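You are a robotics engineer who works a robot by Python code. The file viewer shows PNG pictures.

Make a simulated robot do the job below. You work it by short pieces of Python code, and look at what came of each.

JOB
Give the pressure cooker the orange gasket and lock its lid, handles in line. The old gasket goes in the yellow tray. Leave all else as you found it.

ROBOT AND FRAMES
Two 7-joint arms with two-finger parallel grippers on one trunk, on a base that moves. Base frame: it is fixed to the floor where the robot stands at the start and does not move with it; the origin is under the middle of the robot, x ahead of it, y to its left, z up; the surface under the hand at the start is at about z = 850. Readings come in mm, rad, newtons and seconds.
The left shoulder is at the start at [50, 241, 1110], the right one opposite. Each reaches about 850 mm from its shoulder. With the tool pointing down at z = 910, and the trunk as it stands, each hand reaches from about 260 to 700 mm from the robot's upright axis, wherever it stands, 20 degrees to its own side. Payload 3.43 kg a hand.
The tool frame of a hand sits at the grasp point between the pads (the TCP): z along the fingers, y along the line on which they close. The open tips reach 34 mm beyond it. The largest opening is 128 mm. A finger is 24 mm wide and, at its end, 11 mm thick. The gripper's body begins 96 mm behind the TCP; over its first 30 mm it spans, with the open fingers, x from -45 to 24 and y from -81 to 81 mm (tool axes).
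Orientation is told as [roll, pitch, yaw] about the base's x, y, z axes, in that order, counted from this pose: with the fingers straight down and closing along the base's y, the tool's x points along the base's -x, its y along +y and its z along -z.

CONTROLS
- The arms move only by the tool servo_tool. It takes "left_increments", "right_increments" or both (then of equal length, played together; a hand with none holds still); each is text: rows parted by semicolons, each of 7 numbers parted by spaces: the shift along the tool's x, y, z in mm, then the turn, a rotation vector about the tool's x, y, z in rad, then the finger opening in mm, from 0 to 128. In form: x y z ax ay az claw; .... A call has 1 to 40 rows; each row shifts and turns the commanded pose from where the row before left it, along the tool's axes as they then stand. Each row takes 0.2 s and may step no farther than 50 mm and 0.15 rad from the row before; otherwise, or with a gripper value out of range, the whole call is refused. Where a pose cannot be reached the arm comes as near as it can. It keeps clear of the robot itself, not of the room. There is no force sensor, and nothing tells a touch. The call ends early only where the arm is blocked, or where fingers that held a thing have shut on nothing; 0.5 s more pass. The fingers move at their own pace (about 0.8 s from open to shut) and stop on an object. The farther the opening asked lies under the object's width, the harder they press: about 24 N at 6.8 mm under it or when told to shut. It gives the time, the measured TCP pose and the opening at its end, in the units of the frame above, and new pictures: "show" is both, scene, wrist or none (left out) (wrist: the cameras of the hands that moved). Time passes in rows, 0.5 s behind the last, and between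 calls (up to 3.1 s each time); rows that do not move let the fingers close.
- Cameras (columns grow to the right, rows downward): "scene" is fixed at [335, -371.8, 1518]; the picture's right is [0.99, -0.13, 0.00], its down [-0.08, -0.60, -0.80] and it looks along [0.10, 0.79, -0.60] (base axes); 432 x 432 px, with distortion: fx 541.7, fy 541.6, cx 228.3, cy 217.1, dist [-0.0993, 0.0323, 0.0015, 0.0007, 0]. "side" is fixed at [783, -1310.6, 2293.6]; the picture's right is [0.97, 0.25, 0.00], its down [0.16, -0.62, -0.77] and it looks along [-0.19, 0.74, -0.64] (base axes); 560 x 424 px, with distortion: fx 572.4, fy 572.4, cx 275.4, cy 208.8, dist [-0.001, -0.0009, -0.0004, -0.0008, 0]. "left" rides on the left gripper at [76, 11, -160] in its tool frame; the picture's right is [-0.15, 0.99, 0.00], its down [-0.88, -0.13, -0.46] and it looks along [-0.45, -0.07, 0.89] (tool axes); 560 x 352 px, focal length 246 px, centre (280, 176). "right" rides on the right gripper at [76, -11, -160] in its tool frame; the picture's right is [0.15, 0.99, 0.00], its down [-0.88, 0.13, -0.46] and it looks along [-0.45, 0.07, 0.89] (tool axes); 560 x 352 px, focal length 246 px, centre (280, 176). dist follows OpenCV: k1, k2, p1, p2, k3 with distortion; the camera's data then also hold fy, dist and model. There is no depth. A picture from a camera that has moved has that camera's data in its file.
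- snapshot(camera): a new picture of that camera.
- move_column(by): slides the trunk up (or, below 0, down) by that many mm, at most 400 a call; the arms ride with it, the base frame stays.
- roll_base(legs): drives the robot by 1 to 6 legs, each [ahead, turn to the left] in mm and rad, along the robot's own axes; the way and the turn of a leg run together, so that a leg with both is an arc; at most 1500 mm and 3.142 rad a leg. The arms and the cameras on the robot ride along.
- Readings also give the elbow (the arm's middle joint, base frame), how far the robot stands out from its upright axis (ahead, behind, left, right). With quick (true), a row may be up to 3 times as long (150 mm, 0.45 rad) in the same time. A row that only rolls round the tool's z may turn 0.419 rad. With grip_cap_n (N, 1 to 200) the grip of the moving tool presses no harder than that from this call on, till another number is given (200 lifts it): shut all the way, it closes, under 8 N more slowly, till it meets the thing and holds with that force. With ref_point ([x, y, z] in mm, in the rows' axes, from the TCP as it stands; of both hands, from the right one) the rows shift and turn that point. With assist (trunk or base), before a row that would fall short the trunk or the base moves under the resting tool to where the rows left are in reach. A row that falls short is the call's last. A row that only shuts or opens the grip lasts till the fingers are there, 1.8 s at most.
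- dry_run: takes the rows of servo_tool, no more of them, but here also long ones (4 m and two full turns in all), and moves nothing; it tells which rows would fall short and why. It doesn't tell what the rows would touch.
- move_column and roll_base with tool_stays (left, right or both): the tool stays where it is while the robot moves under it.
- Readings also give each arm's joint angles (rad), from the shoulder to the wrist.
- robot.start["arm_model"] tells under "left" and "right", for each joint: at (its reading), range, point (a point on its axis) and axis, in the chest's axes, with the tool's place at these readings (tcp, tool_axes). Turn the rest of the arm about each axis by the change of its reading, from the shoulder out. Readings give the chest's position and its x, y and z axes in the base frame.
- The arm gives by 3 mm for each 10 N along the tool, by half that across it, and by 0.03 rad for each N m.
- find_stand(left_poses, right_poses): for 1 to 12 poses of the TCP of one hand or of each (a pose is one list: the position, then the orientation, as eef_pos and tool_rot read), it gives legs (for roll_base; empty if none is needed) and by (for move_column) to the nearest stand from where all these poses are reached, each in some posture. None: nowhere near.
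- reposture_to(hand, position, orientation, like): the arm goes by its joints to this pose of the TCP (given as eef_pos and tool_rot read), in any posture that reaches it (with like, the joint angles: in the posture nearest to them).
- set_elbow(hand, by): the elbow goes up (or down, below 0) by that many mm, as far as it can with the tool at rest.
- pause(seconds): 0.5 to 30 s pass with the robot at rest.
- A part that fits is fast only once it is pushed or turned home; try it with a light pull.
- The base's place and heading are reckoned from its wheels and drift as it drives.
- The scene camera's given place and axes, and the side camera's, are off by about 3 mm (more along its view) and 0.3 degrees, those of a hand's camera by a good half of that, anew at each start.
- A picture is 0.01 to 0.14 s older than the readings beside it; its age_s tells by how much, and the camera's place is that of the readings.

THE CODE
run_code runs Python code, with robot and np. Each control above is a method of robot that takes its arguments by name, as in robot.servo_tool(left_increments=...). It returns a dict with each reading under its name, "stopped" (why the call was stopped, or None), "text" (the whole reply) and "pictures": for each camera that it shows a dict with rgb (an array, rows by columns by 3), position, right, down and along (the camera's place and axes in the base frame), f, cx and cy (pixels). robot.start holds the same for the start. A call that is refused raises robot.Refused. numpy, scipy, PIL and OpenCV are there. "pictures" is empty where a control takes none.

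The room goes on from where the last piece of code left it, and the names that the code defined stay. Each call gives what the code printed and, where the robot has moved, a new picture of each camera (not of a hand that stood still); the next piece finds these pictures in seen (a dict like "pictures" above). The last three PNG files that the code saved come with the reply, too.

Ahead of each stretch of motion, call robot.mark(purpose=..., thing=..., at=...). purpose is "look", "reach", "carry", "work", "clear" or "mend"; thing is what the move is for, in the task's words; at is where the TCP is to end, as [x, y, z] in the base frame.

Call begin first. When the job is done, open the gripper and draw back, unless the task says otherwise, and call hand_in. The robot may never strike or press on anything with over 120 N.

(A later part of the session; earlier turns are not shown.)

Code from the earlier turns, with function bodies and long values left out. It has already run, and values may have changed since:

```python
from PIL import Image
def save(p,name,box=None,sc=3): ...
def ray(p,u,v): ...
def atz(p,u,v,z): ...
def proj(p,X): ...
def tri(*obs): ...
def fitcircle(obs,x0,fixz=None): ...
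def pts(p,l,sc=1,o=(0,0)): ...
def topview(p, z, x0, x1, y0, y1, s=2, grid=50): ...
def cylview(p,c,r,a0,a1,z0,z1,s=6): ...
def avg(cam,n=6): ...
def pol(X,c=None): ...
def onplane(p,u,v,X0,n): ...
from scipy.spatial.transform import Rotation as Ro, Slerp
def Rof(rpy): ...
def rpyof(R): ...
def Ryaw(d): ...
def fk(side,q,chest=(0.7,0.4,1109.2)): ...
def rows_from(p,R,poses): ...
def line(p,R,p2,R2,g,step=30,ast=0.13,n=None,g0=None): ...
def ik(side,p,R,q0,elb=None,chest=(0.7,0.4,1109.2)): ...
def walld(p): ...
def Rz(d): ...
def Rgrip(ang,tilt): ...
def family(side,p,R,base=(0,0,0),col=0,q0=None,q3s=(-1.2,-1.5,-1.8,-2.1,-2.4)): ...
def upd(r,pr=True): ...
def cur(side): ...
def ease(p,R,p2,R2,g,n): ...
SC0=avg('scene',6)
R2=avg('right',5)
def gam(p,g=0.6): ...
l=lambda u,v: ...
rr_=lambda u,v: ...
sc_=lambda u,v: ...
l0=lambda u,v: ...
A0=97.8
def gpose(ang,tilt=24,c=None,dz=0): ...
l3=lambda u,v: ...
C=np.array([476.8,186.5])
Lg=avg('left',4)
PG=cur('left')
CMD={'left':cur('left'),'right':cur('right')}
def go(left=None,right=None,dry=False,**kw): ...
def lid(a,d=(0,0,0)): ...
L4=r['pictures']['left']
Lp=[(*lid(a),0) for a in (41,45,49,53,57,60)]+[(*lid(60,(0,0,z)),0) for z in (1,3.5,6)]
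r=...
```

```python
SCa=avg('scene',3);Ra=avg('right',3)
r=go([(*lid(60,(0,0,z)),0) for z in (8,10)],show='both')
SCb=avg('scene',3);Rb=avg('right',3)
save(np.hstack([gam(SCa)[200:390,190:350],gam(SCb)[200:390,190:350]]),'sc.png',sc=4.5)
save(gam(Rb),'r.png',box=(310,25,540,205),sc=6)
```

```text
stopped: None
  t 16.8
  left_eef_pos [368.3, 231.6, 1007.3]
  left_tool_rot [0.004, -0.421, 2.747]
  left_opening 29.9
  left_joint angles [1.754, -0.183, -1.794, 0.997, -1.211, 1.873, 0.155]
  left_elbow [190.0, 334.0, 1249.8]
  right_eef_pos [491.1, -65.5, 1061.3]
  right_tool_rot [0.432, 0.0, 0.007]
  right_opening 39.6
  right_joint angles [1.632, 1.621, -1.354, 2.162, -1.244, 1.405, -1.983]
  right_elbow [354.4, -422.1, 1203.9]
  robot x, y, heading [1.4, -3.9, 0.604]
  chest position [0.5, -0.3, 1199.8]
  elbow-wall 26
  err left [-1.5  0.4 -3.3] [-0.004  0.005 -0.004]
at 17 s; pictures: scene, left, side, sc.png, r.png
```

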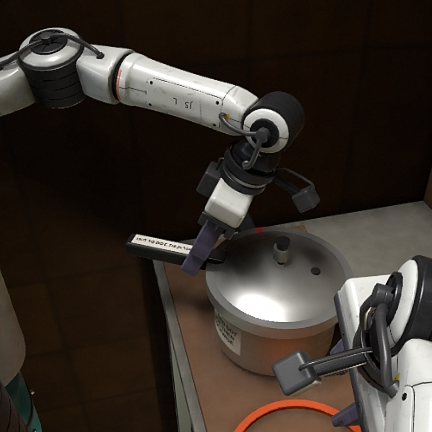

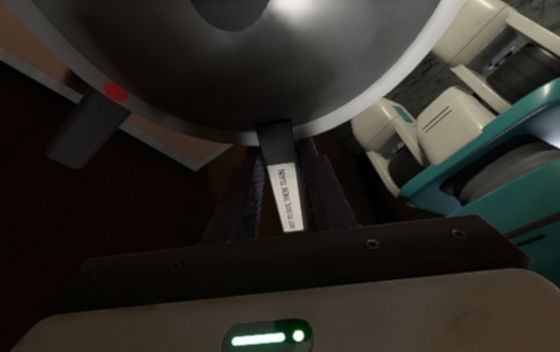

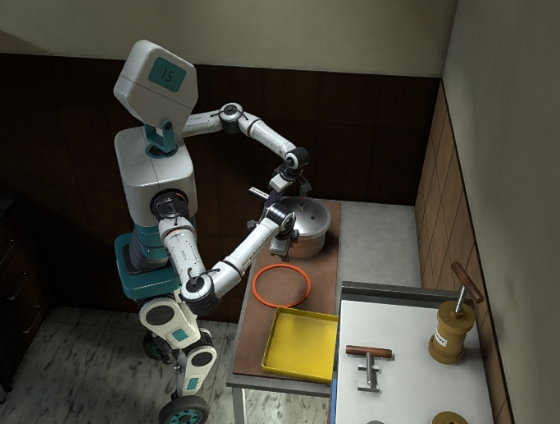

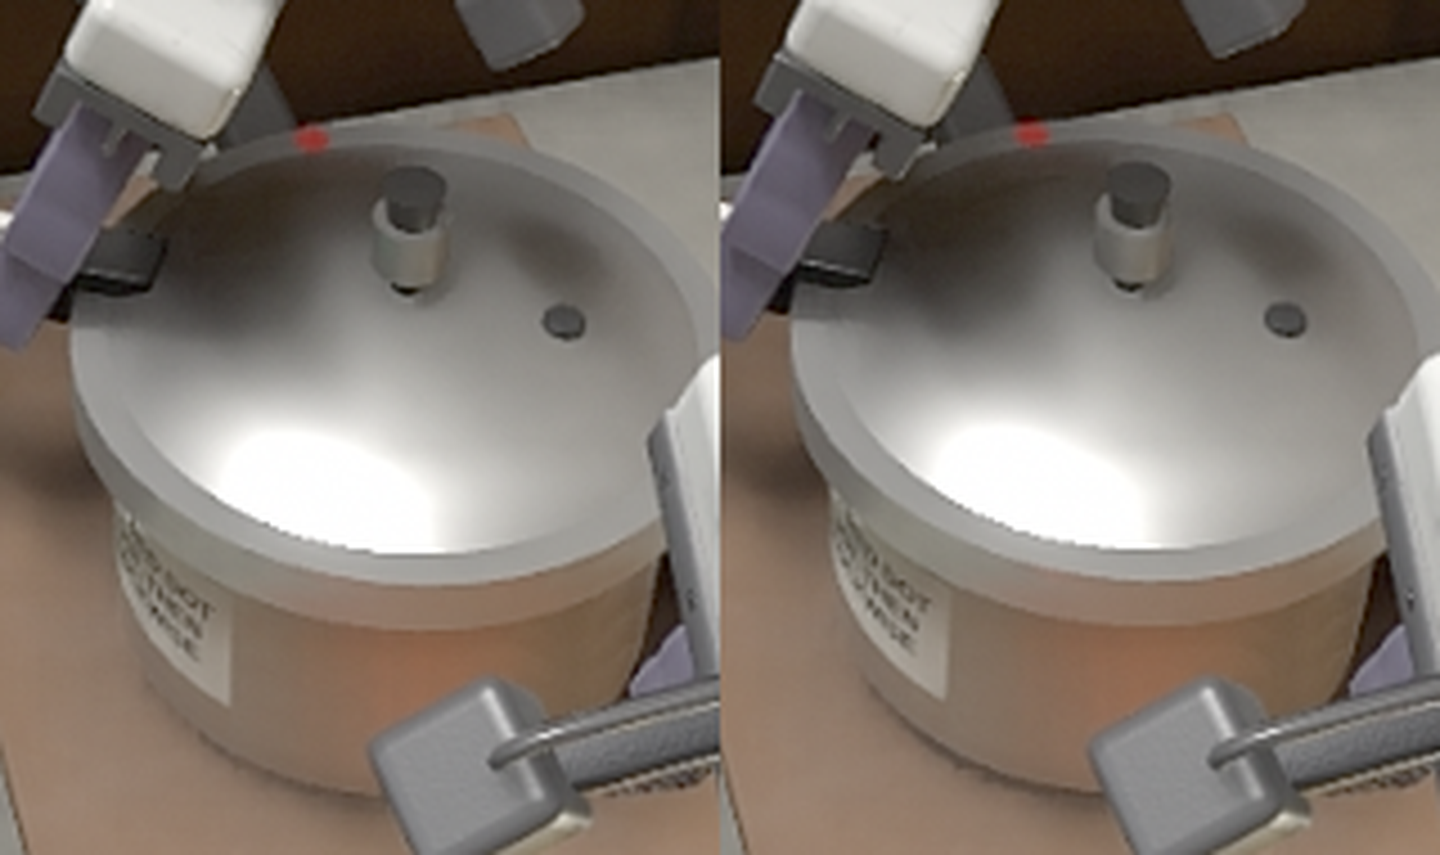

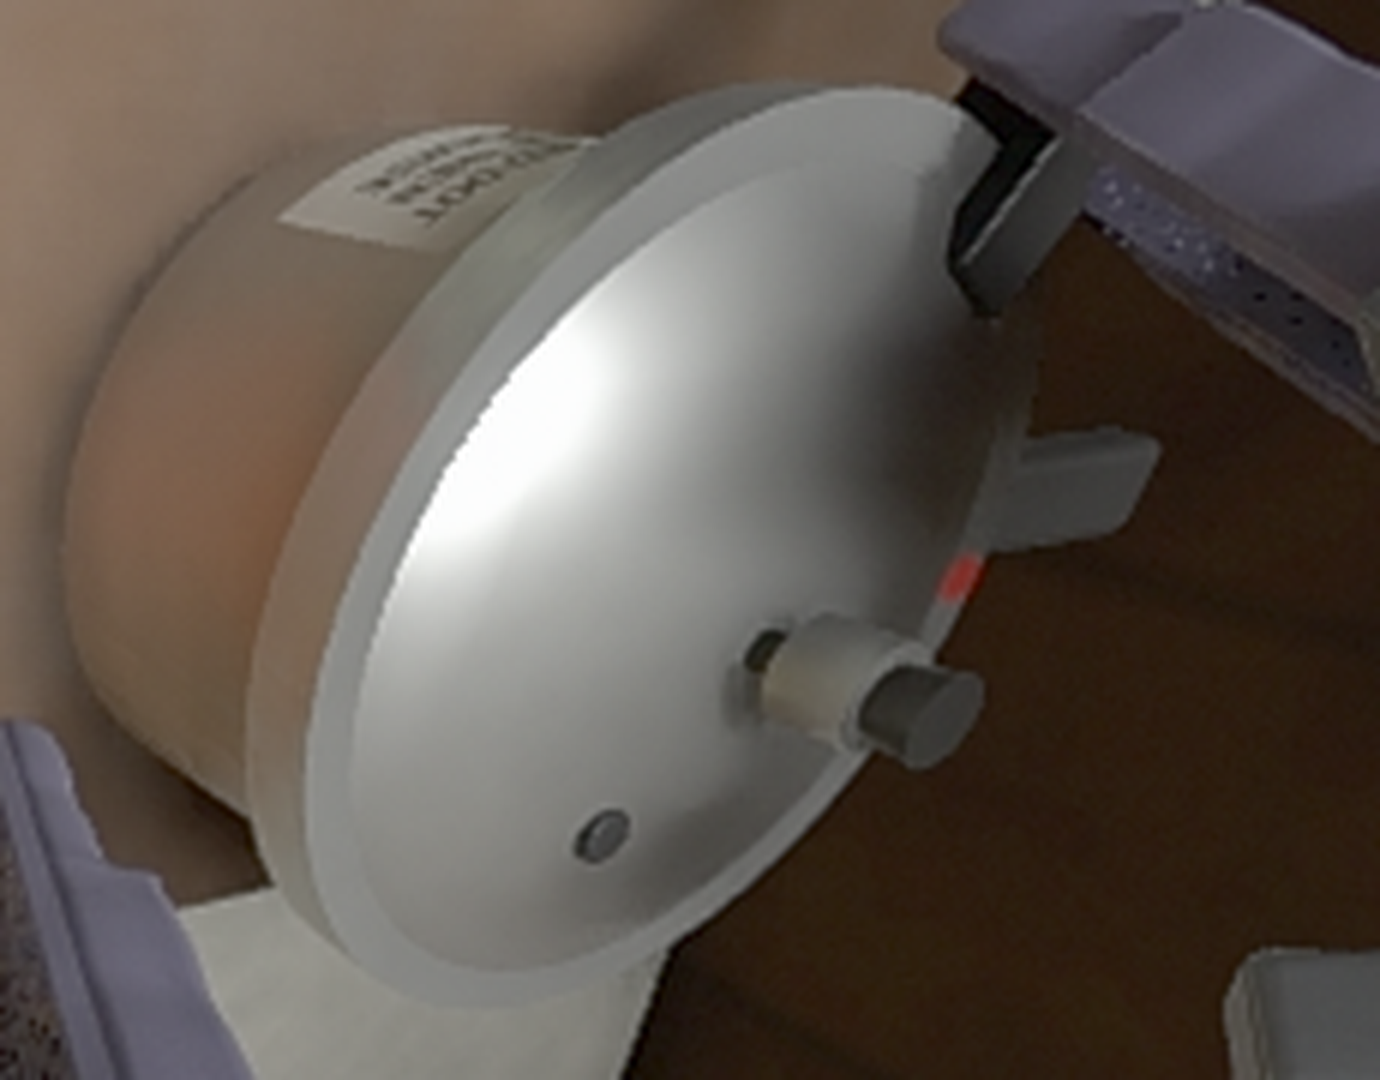

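```python
robot.mark(purpose='mend',thing='lid of the pressure cooker (turned past its free place)',at=lid(30,(0,0,9))[0].round().tolist())
Lp=[(*lid(60,(0,0,z)),0) for z in (7,4,1,0)]+[(*lid(a),0) for a in (58,54,49,44,39,35,32,30)]+[(*lid(30,(0,0,z)),0) for z in (1,3.5,6,9)]
r=go(Lp,show='both')
SCb=avg('scene',3);Rb=avg('right',3)
save(np.hstack([gam(SC0)[200:390,190:350],gam(SCb)[200:390,190:350]]),'sc.png',sc=4.5)
save(gam(Rb),'r.png',box=(310,25,540,205),sc=6)
save(gam(r['pictures']['left']),'l.png',sc=2.4)
```

```text
stopped: None
  t 20.3
  left_eef_pos [406.8, 277.9, 1005.3]
  left_tool_rot [0.006, -0.426, 2.222]
  left_opening 29.9
  left_joint angles [1.77, -0.206, -1.845, 0.939, -1.398, 1.829, -0.436]
  left_elbow [196.0, 325.7, 1251.8]
  right_eef_pos [491.0, -65.7, 1061.3]
  right_tool_rot [0.432, 0.0, 0.007]
  right_opening 39.6
  right_joint angles [1.632, 1.621, -1.354, 2.162, -1.244, 1.405, -1.983]
  right_elbow [354.4, -422.1, 1203.9]
  robot x, y, heading [1.5, -3.9, 0.604]
  chest position [0.4, -0.3, 1199.8]
  elbow-wall 35
  err left [ 0.3 -0.8 -4.3] [ 0.002  0.011 -0.004]
at 20 s; pictures: scene, left, side, sc.png, r.png, l.png
```

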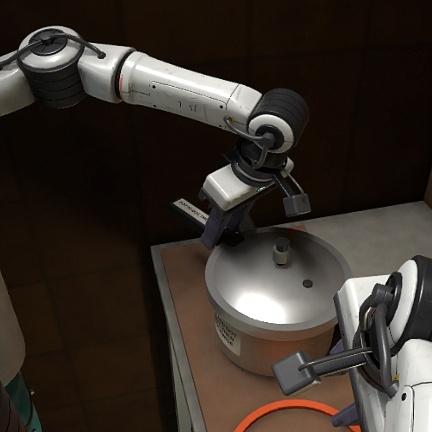

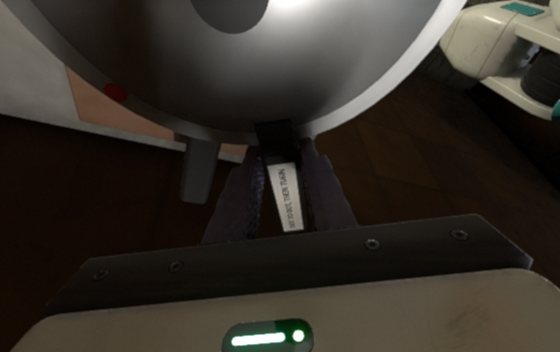

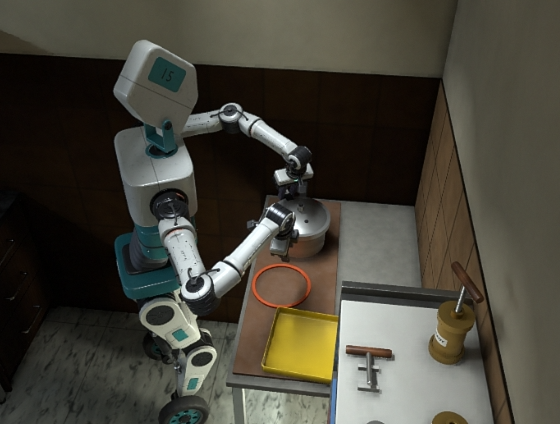

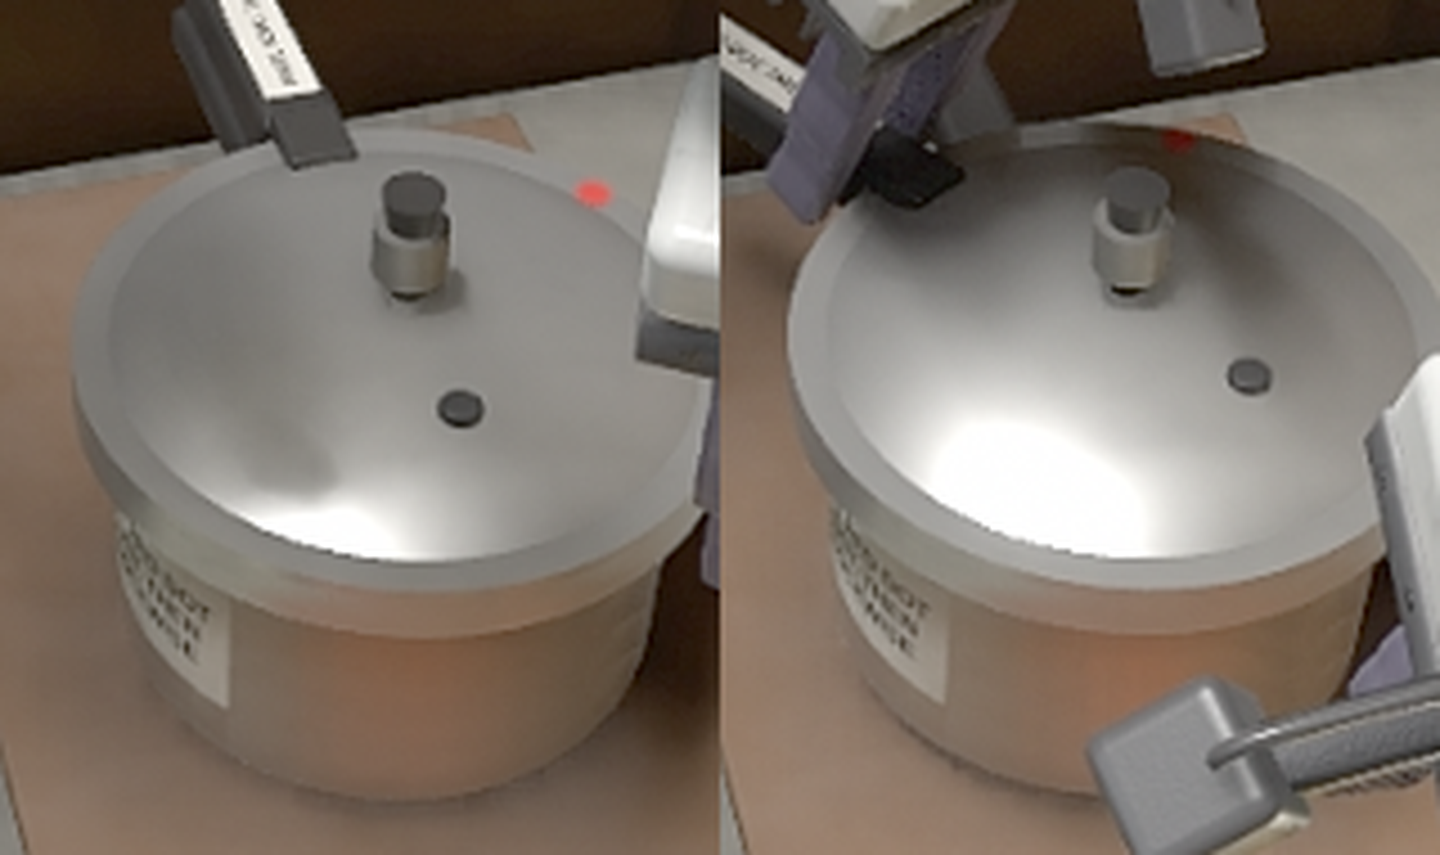

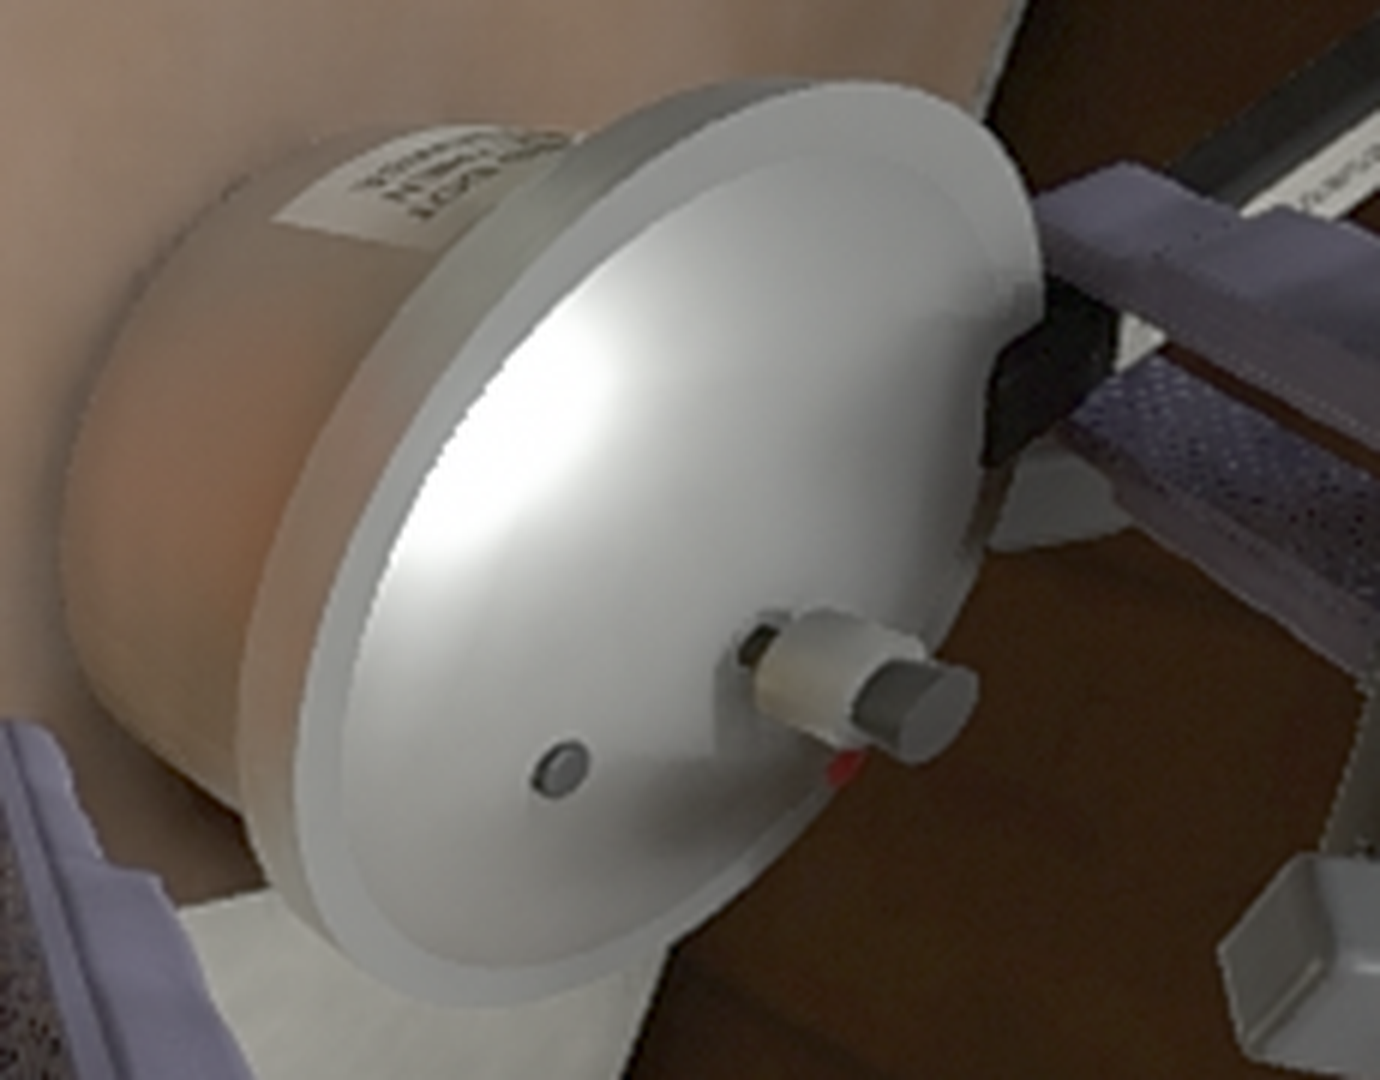

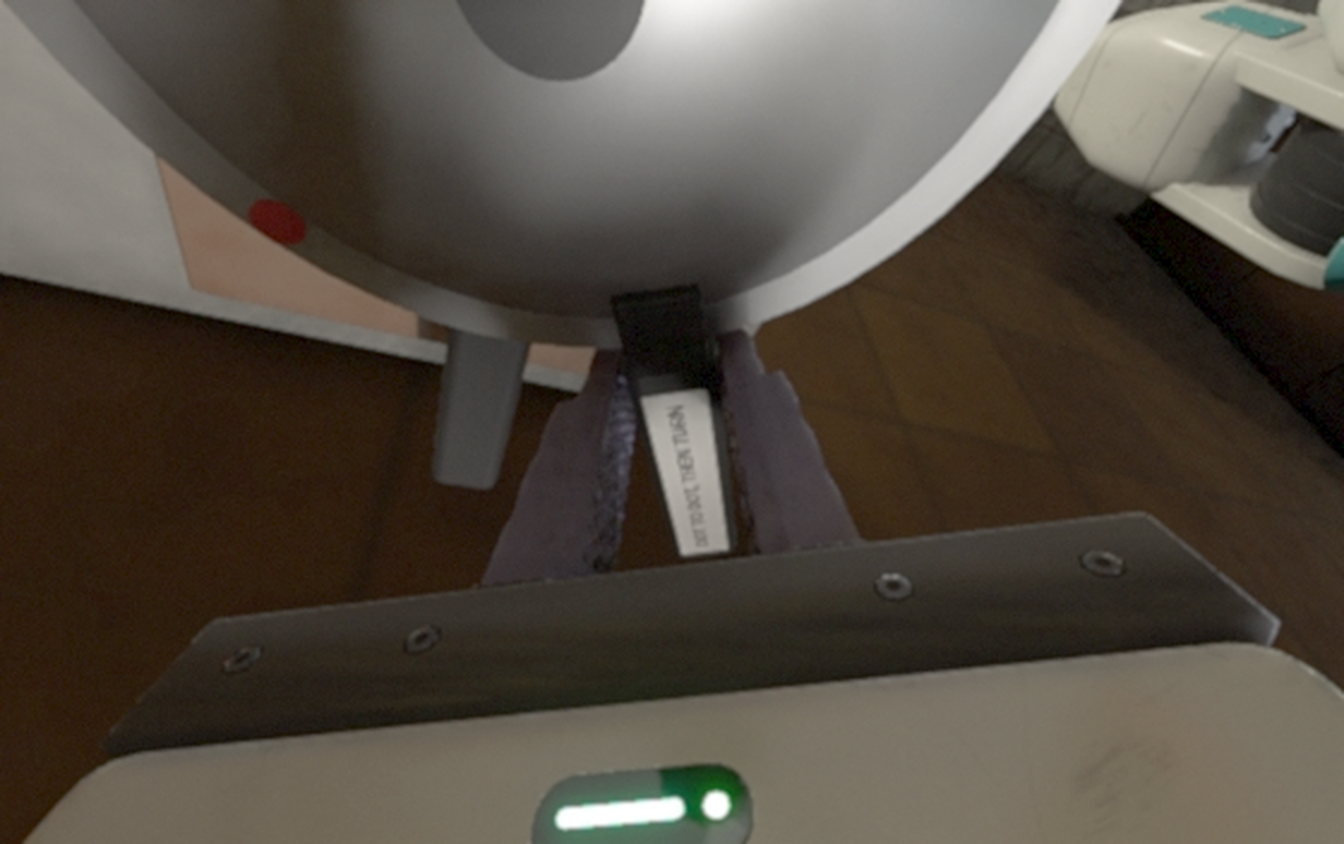

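```python
L5=avg('left',4)
print('pot handle now',pol(atz(L5,463/2.4,488/2.4,957)))
def hv(p): return topview(dict(p,rgb=gam(p,0.5)),957,400,520,290,450,4,grid=20)
Image.fromarray(np.hstack([hv(L4),hv(L5)])).save('a.png')
save(np.hstack([gam(R2)[35:185,310:420],gam(Rb)[35:185,310:420]]),'r.png',sc=6.5)
```

```text
pot handle now (241.5, 99.0, 957.0)
at 20 s; pictures: a.png, r.png
```

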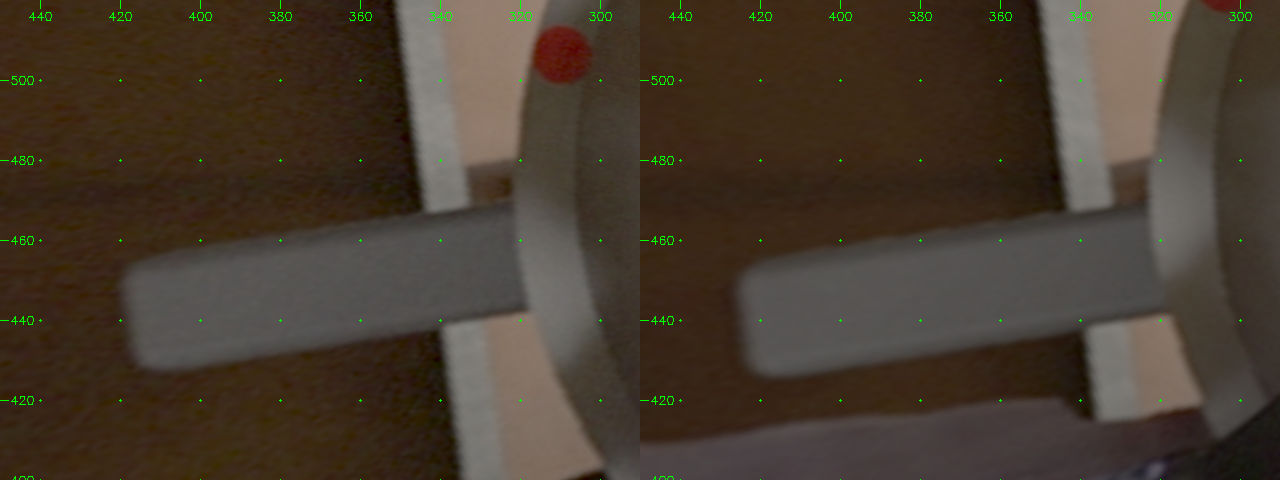

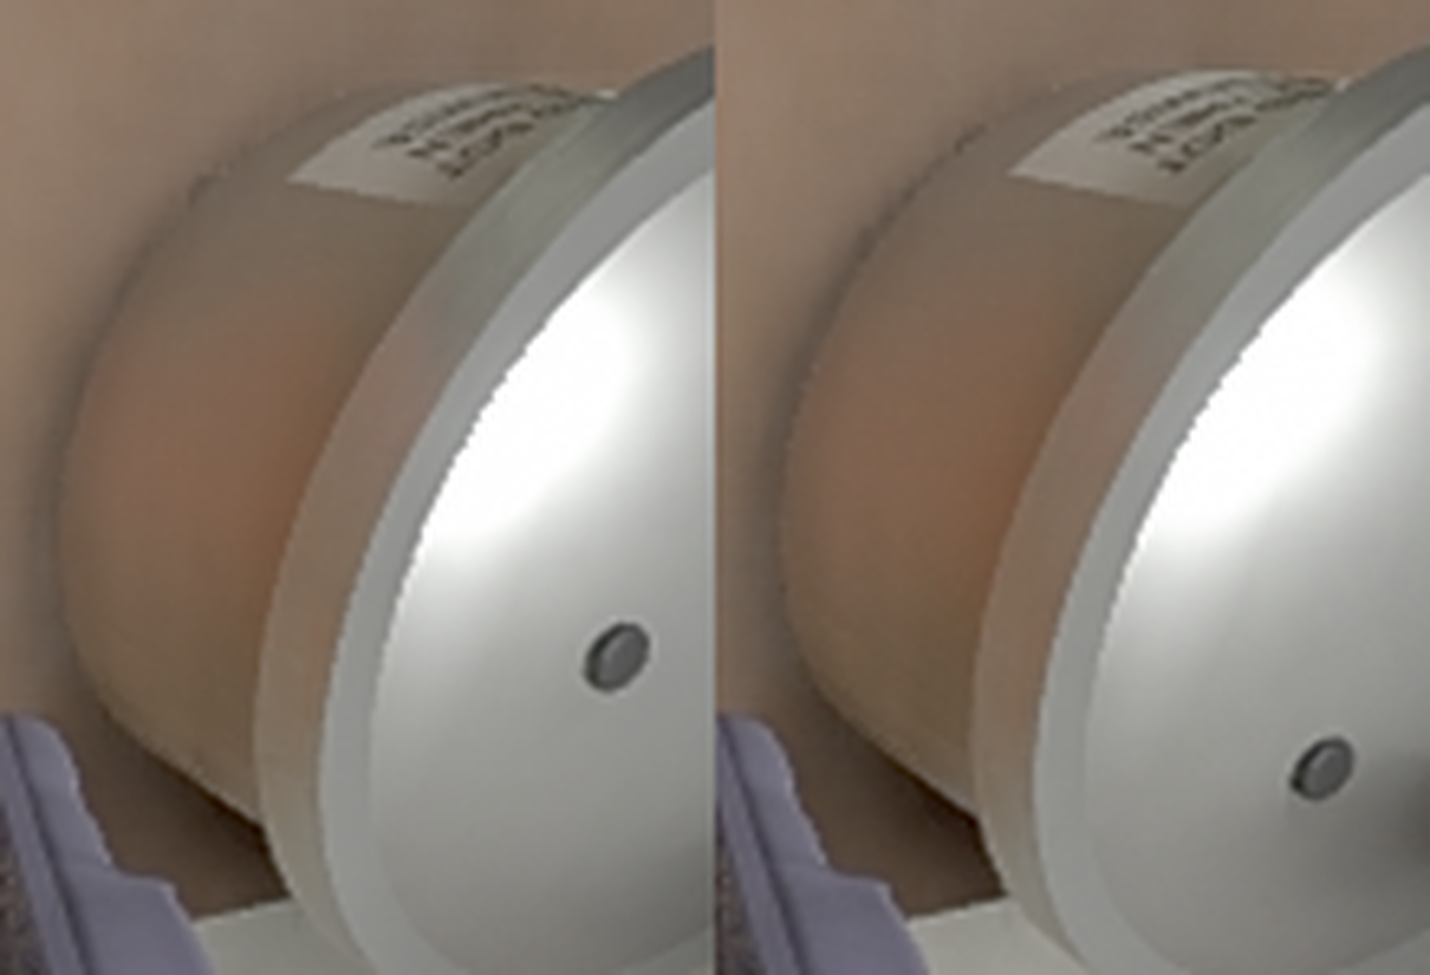

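```python
robot.mark(purpose='work',thing='lid of the pressure cooker (unlock)',at=lid(44,(0,0,9))[0].round().tolist())
r=go([(*lid(a,(0,0,9)),0) for a in (31,33,35,37,39,41,43,44)],show='both')
L6=avg('left',3);Rb=avg('right',3)
Image.fromarray(np.hstack([hv(L4),hv(L6)])).save('a.png')
save(np.hstack([gam(R2)[35:185,310:420],gam(Rb)[35:185,310:420]]),'r.png',sc=6.5)
```

```text
stopped: None
  t 22.3
  left_eef_pos [387.5, 259.9, 1008.3]
  left_tool_rot [0.004, -0.423, 2.472]
  left_opening 29.9
  left_joint angles [1.766, -0.194, -1.815, 0.965, -1.316, 1.871, -0.162]
  left_elbow [195.2, 329.2, 1252.7]
  right_eef_pos [491.1, -65.8, 1061.1]
  right_tool_rot [0.432, 0.0, 0.007]
  right_opening 39.6
  right_joint angles [1.632, 1.621, -1.354, 2.162, -1.244, 1.405, -1.983]
  right_elbow [354.4, -422.1, 1203.9]
  robot x, y, heading [1.5, -3.9, 0.604]
  chest position [0.5, -0.4, 1199.8]
  elbow-wall 31
  err left [ 1.2  1.  -1.3] [-0.001  0.007  0.001]
at 22 s; pictures: scene, left, side, a.png, r.png
```

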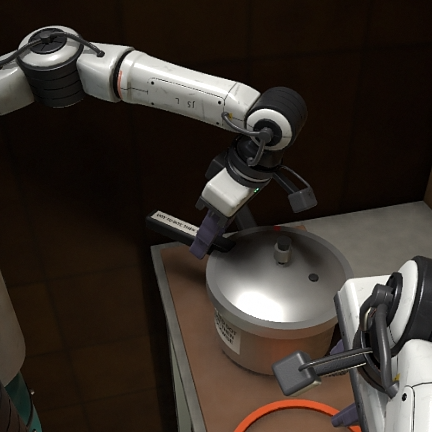

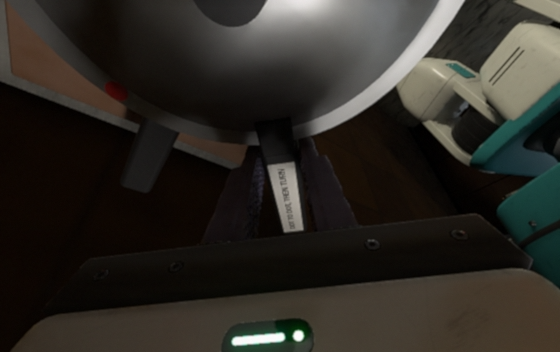

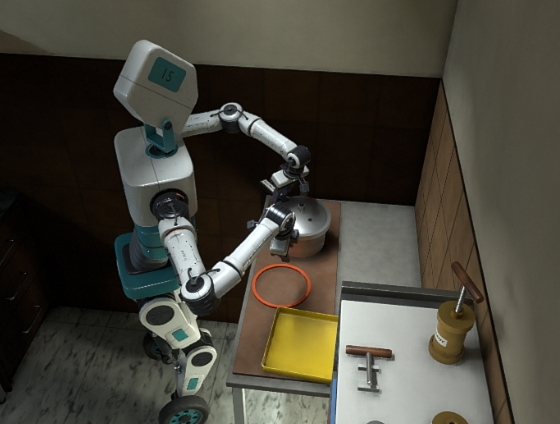

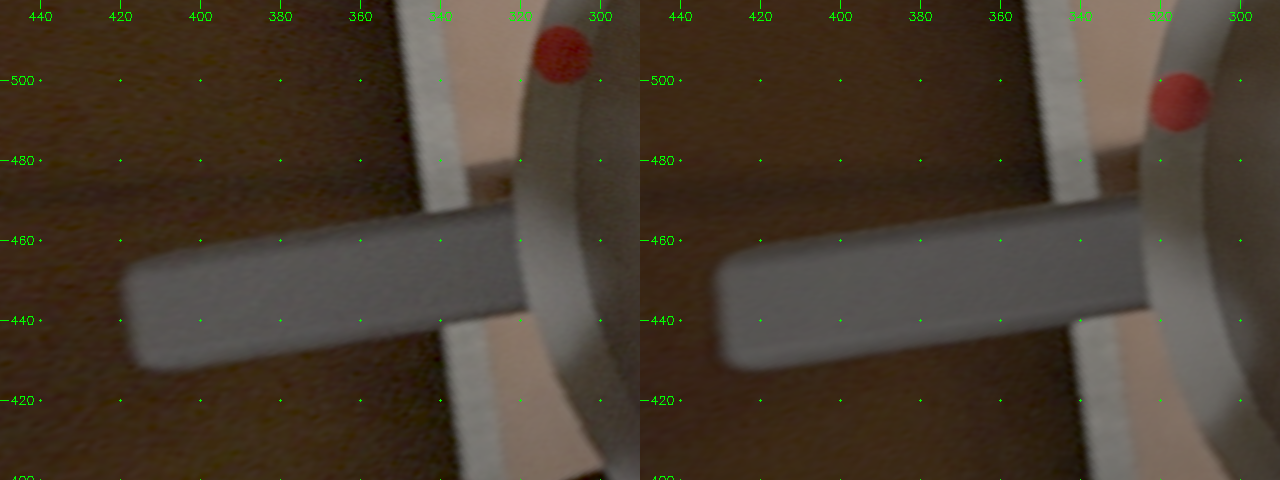

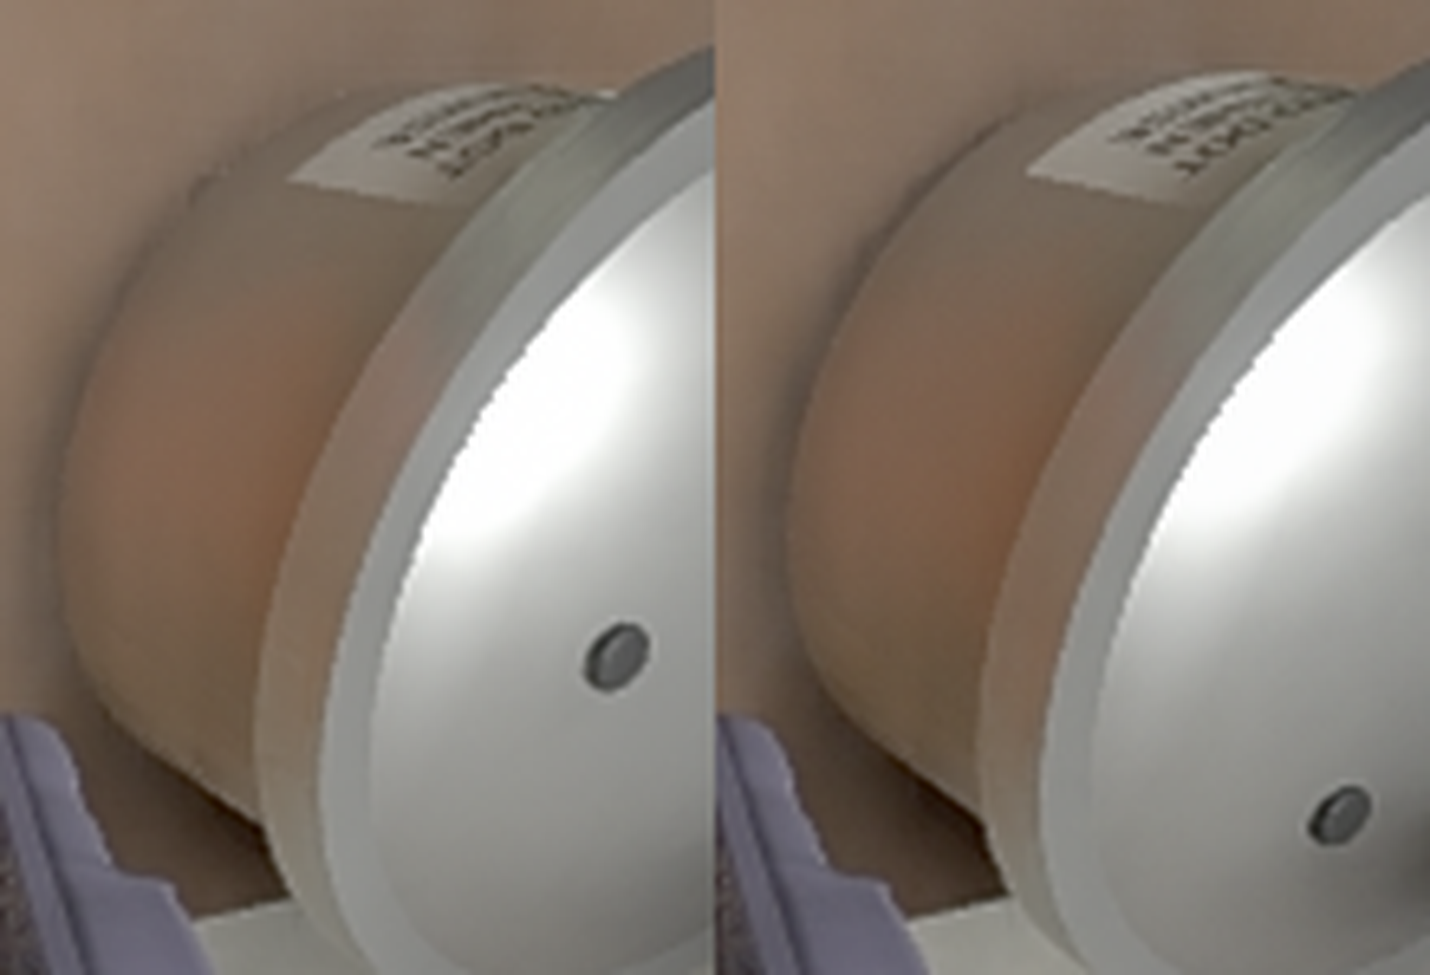

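```python
r=go([(*lid(a,(0,0,8)),0) for a in (45,47,49,51,53,55,56)],show='both')
L6=avg('left',3);Rb=avg('right',3)
Image.fromarray(np.hstack([hv(L4),hv(L6)])).save('a.png')
save(np.hstack([gam(R2)[35:185,310:420],gam(Rb)[35:185,310:420]]),'r.png',sc=6.5)
```

```text
stopped: None
  t 23.9
  left_eef_pos [373.3, 240.0, 1009.2]
  left_tool_rot [0.002, -0.421, 2.68]
  left_opening 29.9
  left_joint angles [1.756, -0.187, -1.792, 0.983, -1.246, 1.883, 0.073]
  left_elbow [195.6, 333.0, 1253.4]
  right_eef_pos [490.7, -65.6, 1061.3]
  right_tool_rot [0.432, 0.0, 0.007]
  right_opening 39.6
  right_joint angles [1.632, 1.621, -1.354, 2.162, -1.244, 1.405, -1.983]
  right_elbow [354.4, -422.1, 1203.9]
  robot x, y, heading [1.4, -3.9, 0.604]
  chest position [0.7, 1.3, 1200.7]
  elbow-wall 28
  err left [0.1 1.5 0.6] [-0.002  0.004 -0.002]
at 24 s; pictures: scene, left, side, a.png, r.png
```

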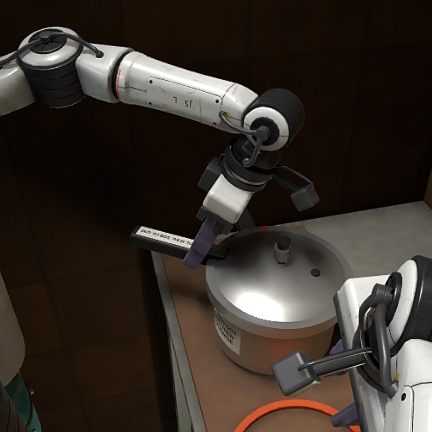

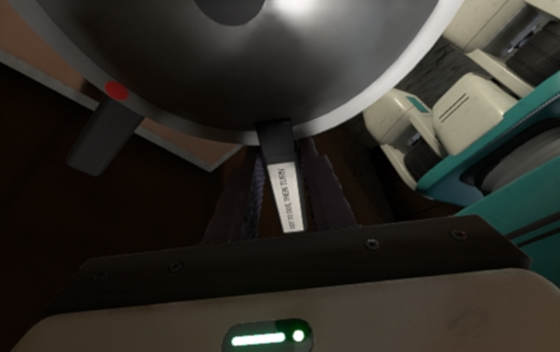

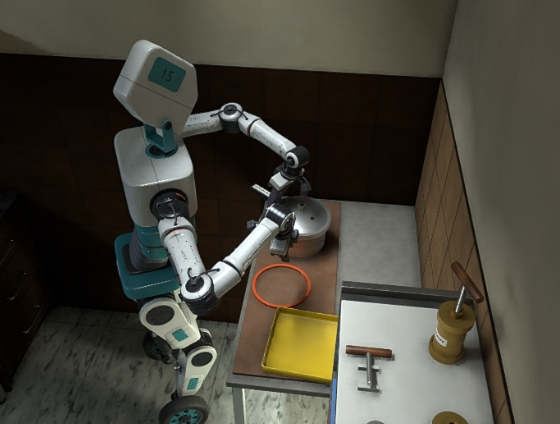

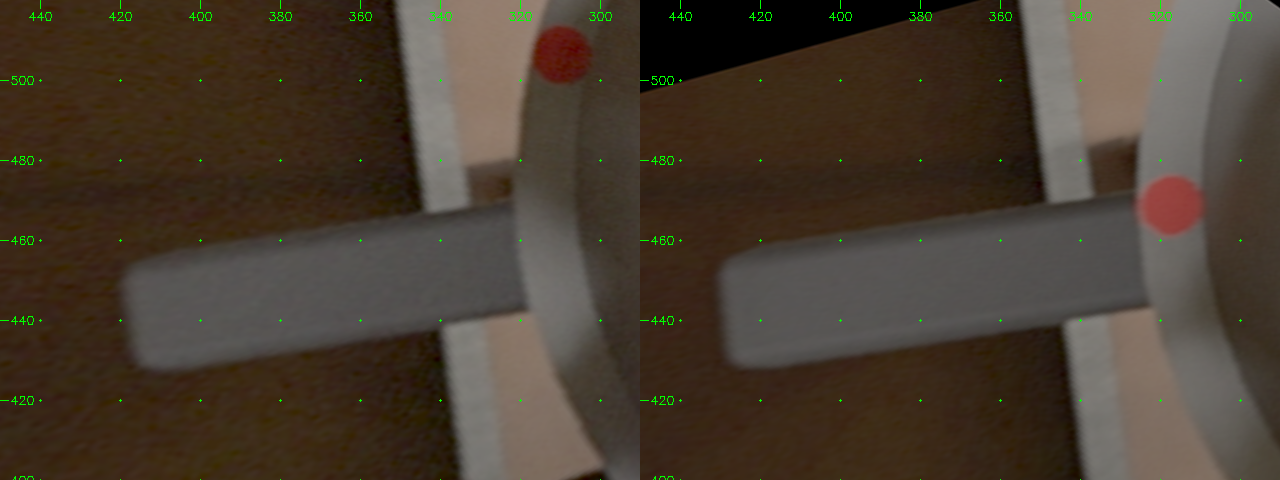

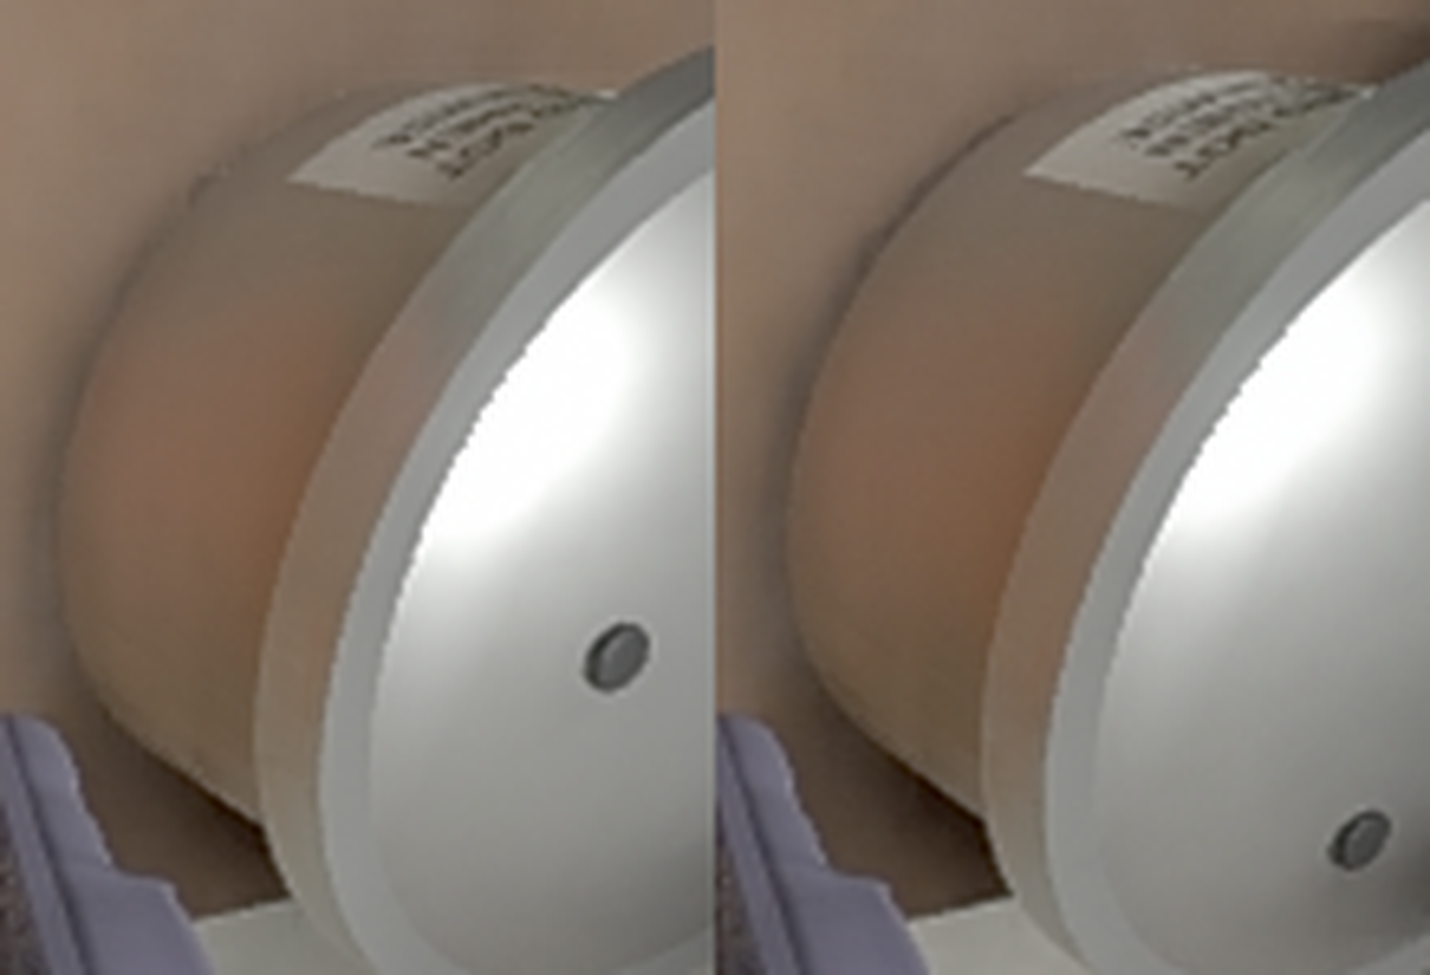

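```python
Lp=[(*lid(a,(0,0,7)),0) for a in (58,60,62,64,66,68,70,72)]
if go(Lp,dry=True): r=go(Lp,show='both')
L6=avg('left',3);Rb=avg('right',3)
Image.fromarray(np.hstack([hv(L4),hv(L6)])).save('a.png')
save(np.hstack([gam(R2)[35:185,310:420],gam(Rb)[35:185,310:420]]),'r.png',sc=6.5)
```

```text
dry: every row is in reach
stopped: None
  t 25.8
  left_eef_pos [361.8, 208.8, 1009.8]
  left_tool_rot [-0.002, -0.419, 2.957]
  left_opening 29.9
  left_joint angles [1.744, -0.185, -1.763, 1.0, -1.152, 1.869, 0.387]
  left_elbow [191.4, 332.1, 1247.5]
  right_eef_pos [490.2, -67.1, 1061.3]
  right_tool_rot [0.433, 0.0, 0.007]
  right_opening 39.6
  right_joint angles [1.632, 1.621, -1.354, 2.162, -1.244, 1.405, -1.983]
  right_elbow [354.4, -422.1, 1203.9]
  robot x, y, heading [1.4, -3.9, 0.604]
  chest position [0.3, 1.0, 1200.6]
  elbow-wall 28
  err left [-1.1  0.8  2.2] [ 0.     0.001 -0.006]
at 26 s; pictures: scene, left, side, a.png, r.png
```

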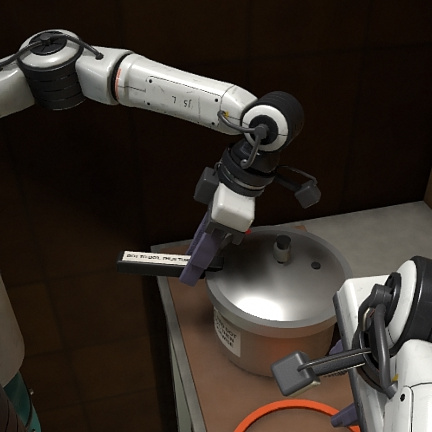

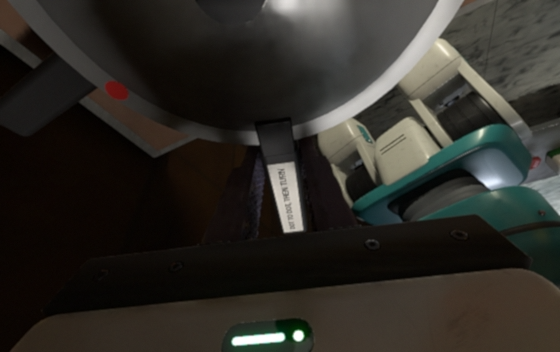

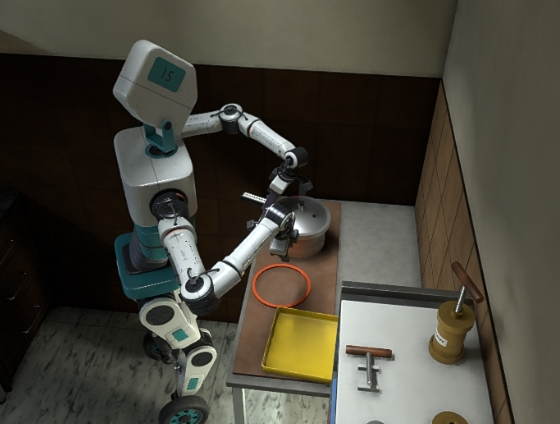

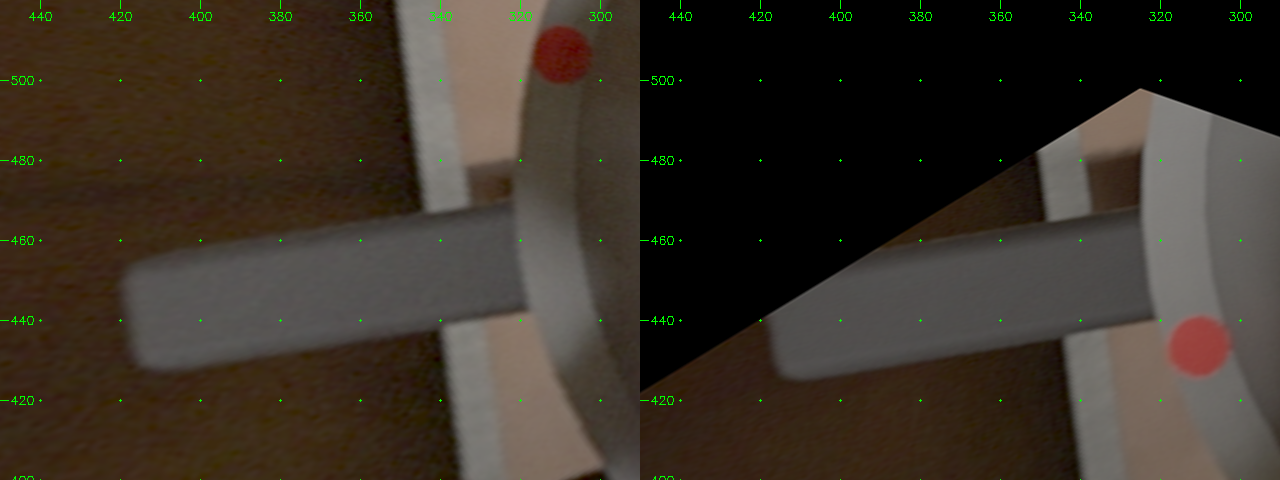

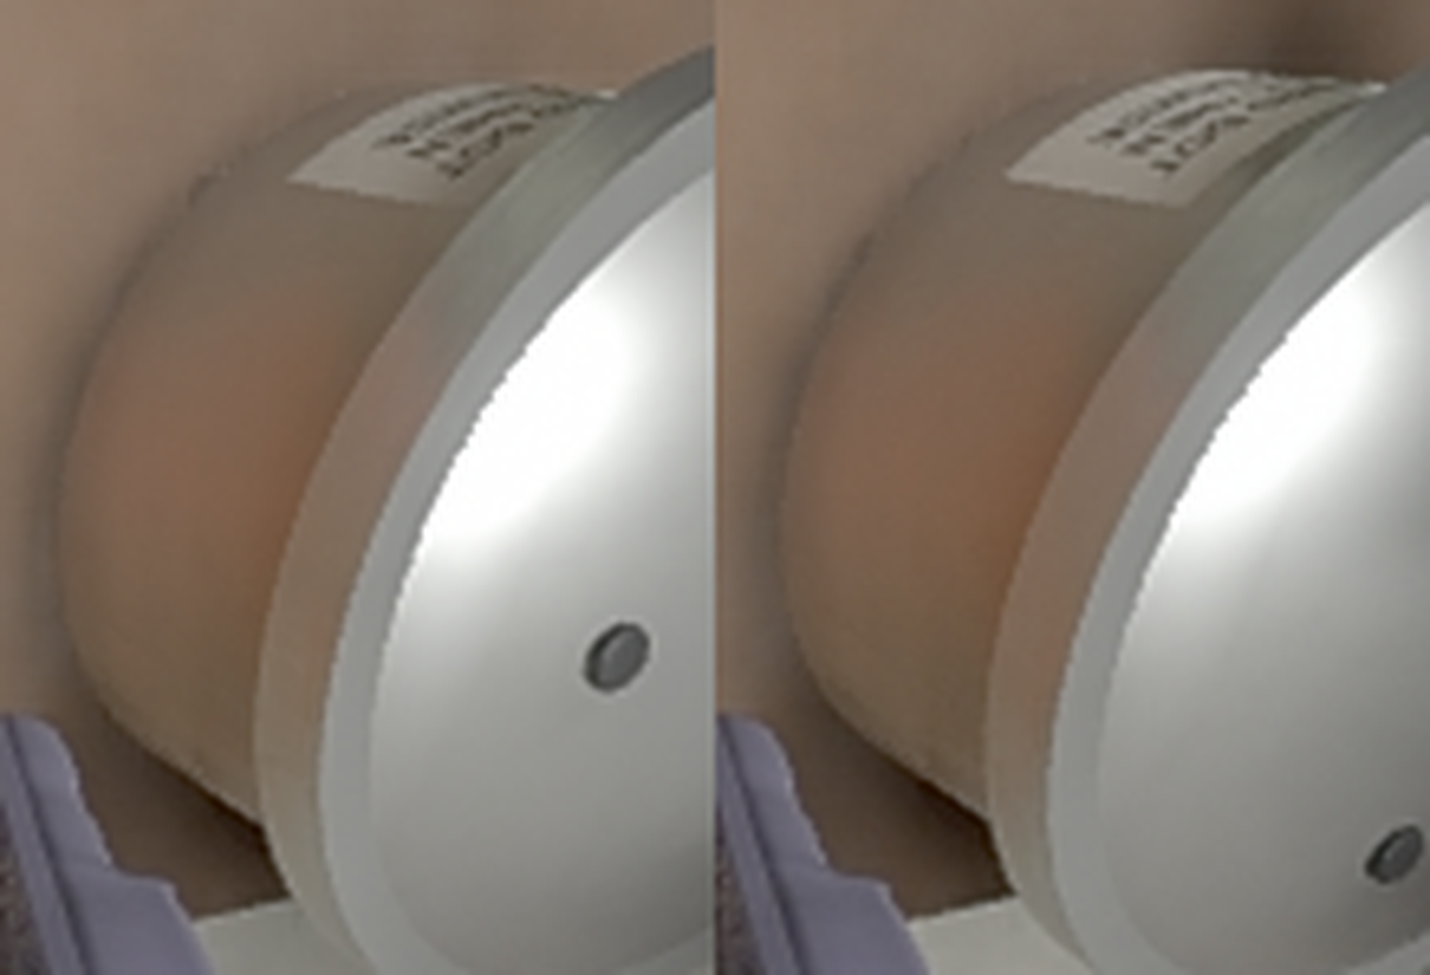

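```python
def reddot(p,box=None):
    a=np.asarray(p['rgb'],float);m=(a[...,0]>2.2*a[...,1]+6)&(a[...,0]>2.0*a[...,2]+6)
    if box:
        mm=np.zeros_like(m);mm[box[1]:box[3],box[0]:box[2]]=1;m&=mm
    v,u=np.nonzero(m);return np.array([u.mean()+.5,v.mean()+.5]),len(u)
print(reddot(Lg,(90,60,140,120)),reddot(L6,(90,60,140,120)))
save(np.vstack([gam(Lg,0.5)[0:240,90:380],gam(L6,0.5)[0:240,90:380]]),'l.png',sc=3)
# predicted picture motion for a sag about the pads
def sagpred(deg,X):
    g=PG[0]+PG[1]@np.array([0,0,21.]);Rr=Ro.from_rotvec(PG[1][:,1]*np.radians(deg)).as_matrix()
    return proj(Lg,[g+Rr@(np.array(x)-g) for x in X]).round(1).tolist(),(g+Rr@(np.r_[C,983]-g)).round(1)
er0=np.array([np.cos(np.radians(A0)),np.sin(np.radians(A0)),0])
for d in (0,-1,-2,-3):print(d,sagpred(d,[(556.9,248.1,983.4),np.r_[C,1042]+10*er0,(446,410,994.5),np.r_[C,983]+108*er0]))
```

```text
(array([114.72222222,  94.68855219]), 297) (array([116.86624204,  90.60191083]), 314)
0 ([[115.0, 94.8], [240.7, 40.3], [294.0, 230.3], [278.1, 144.9]], array([476.8, 186.5, 983. ]))
-1 ([[115.7, 93.5], [240.0, 33.4], [294.1, 231.7], [278.1, 144.6]], array([476.8, 186.5, 980.8]))
-2 ([[116.5, 92.3], [239.4, 26.7], [294.2, 233.1], [278.0, 144.3]], array([476.8, 186.5, 978.7]))
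-3 ([[117.4, 91.1], [238.9, 20.2], [294.4, 234.5], [278.0, 144.0]], array([476.8, 186.6, 976.5]))
at 26 s; pictures: l.png
```

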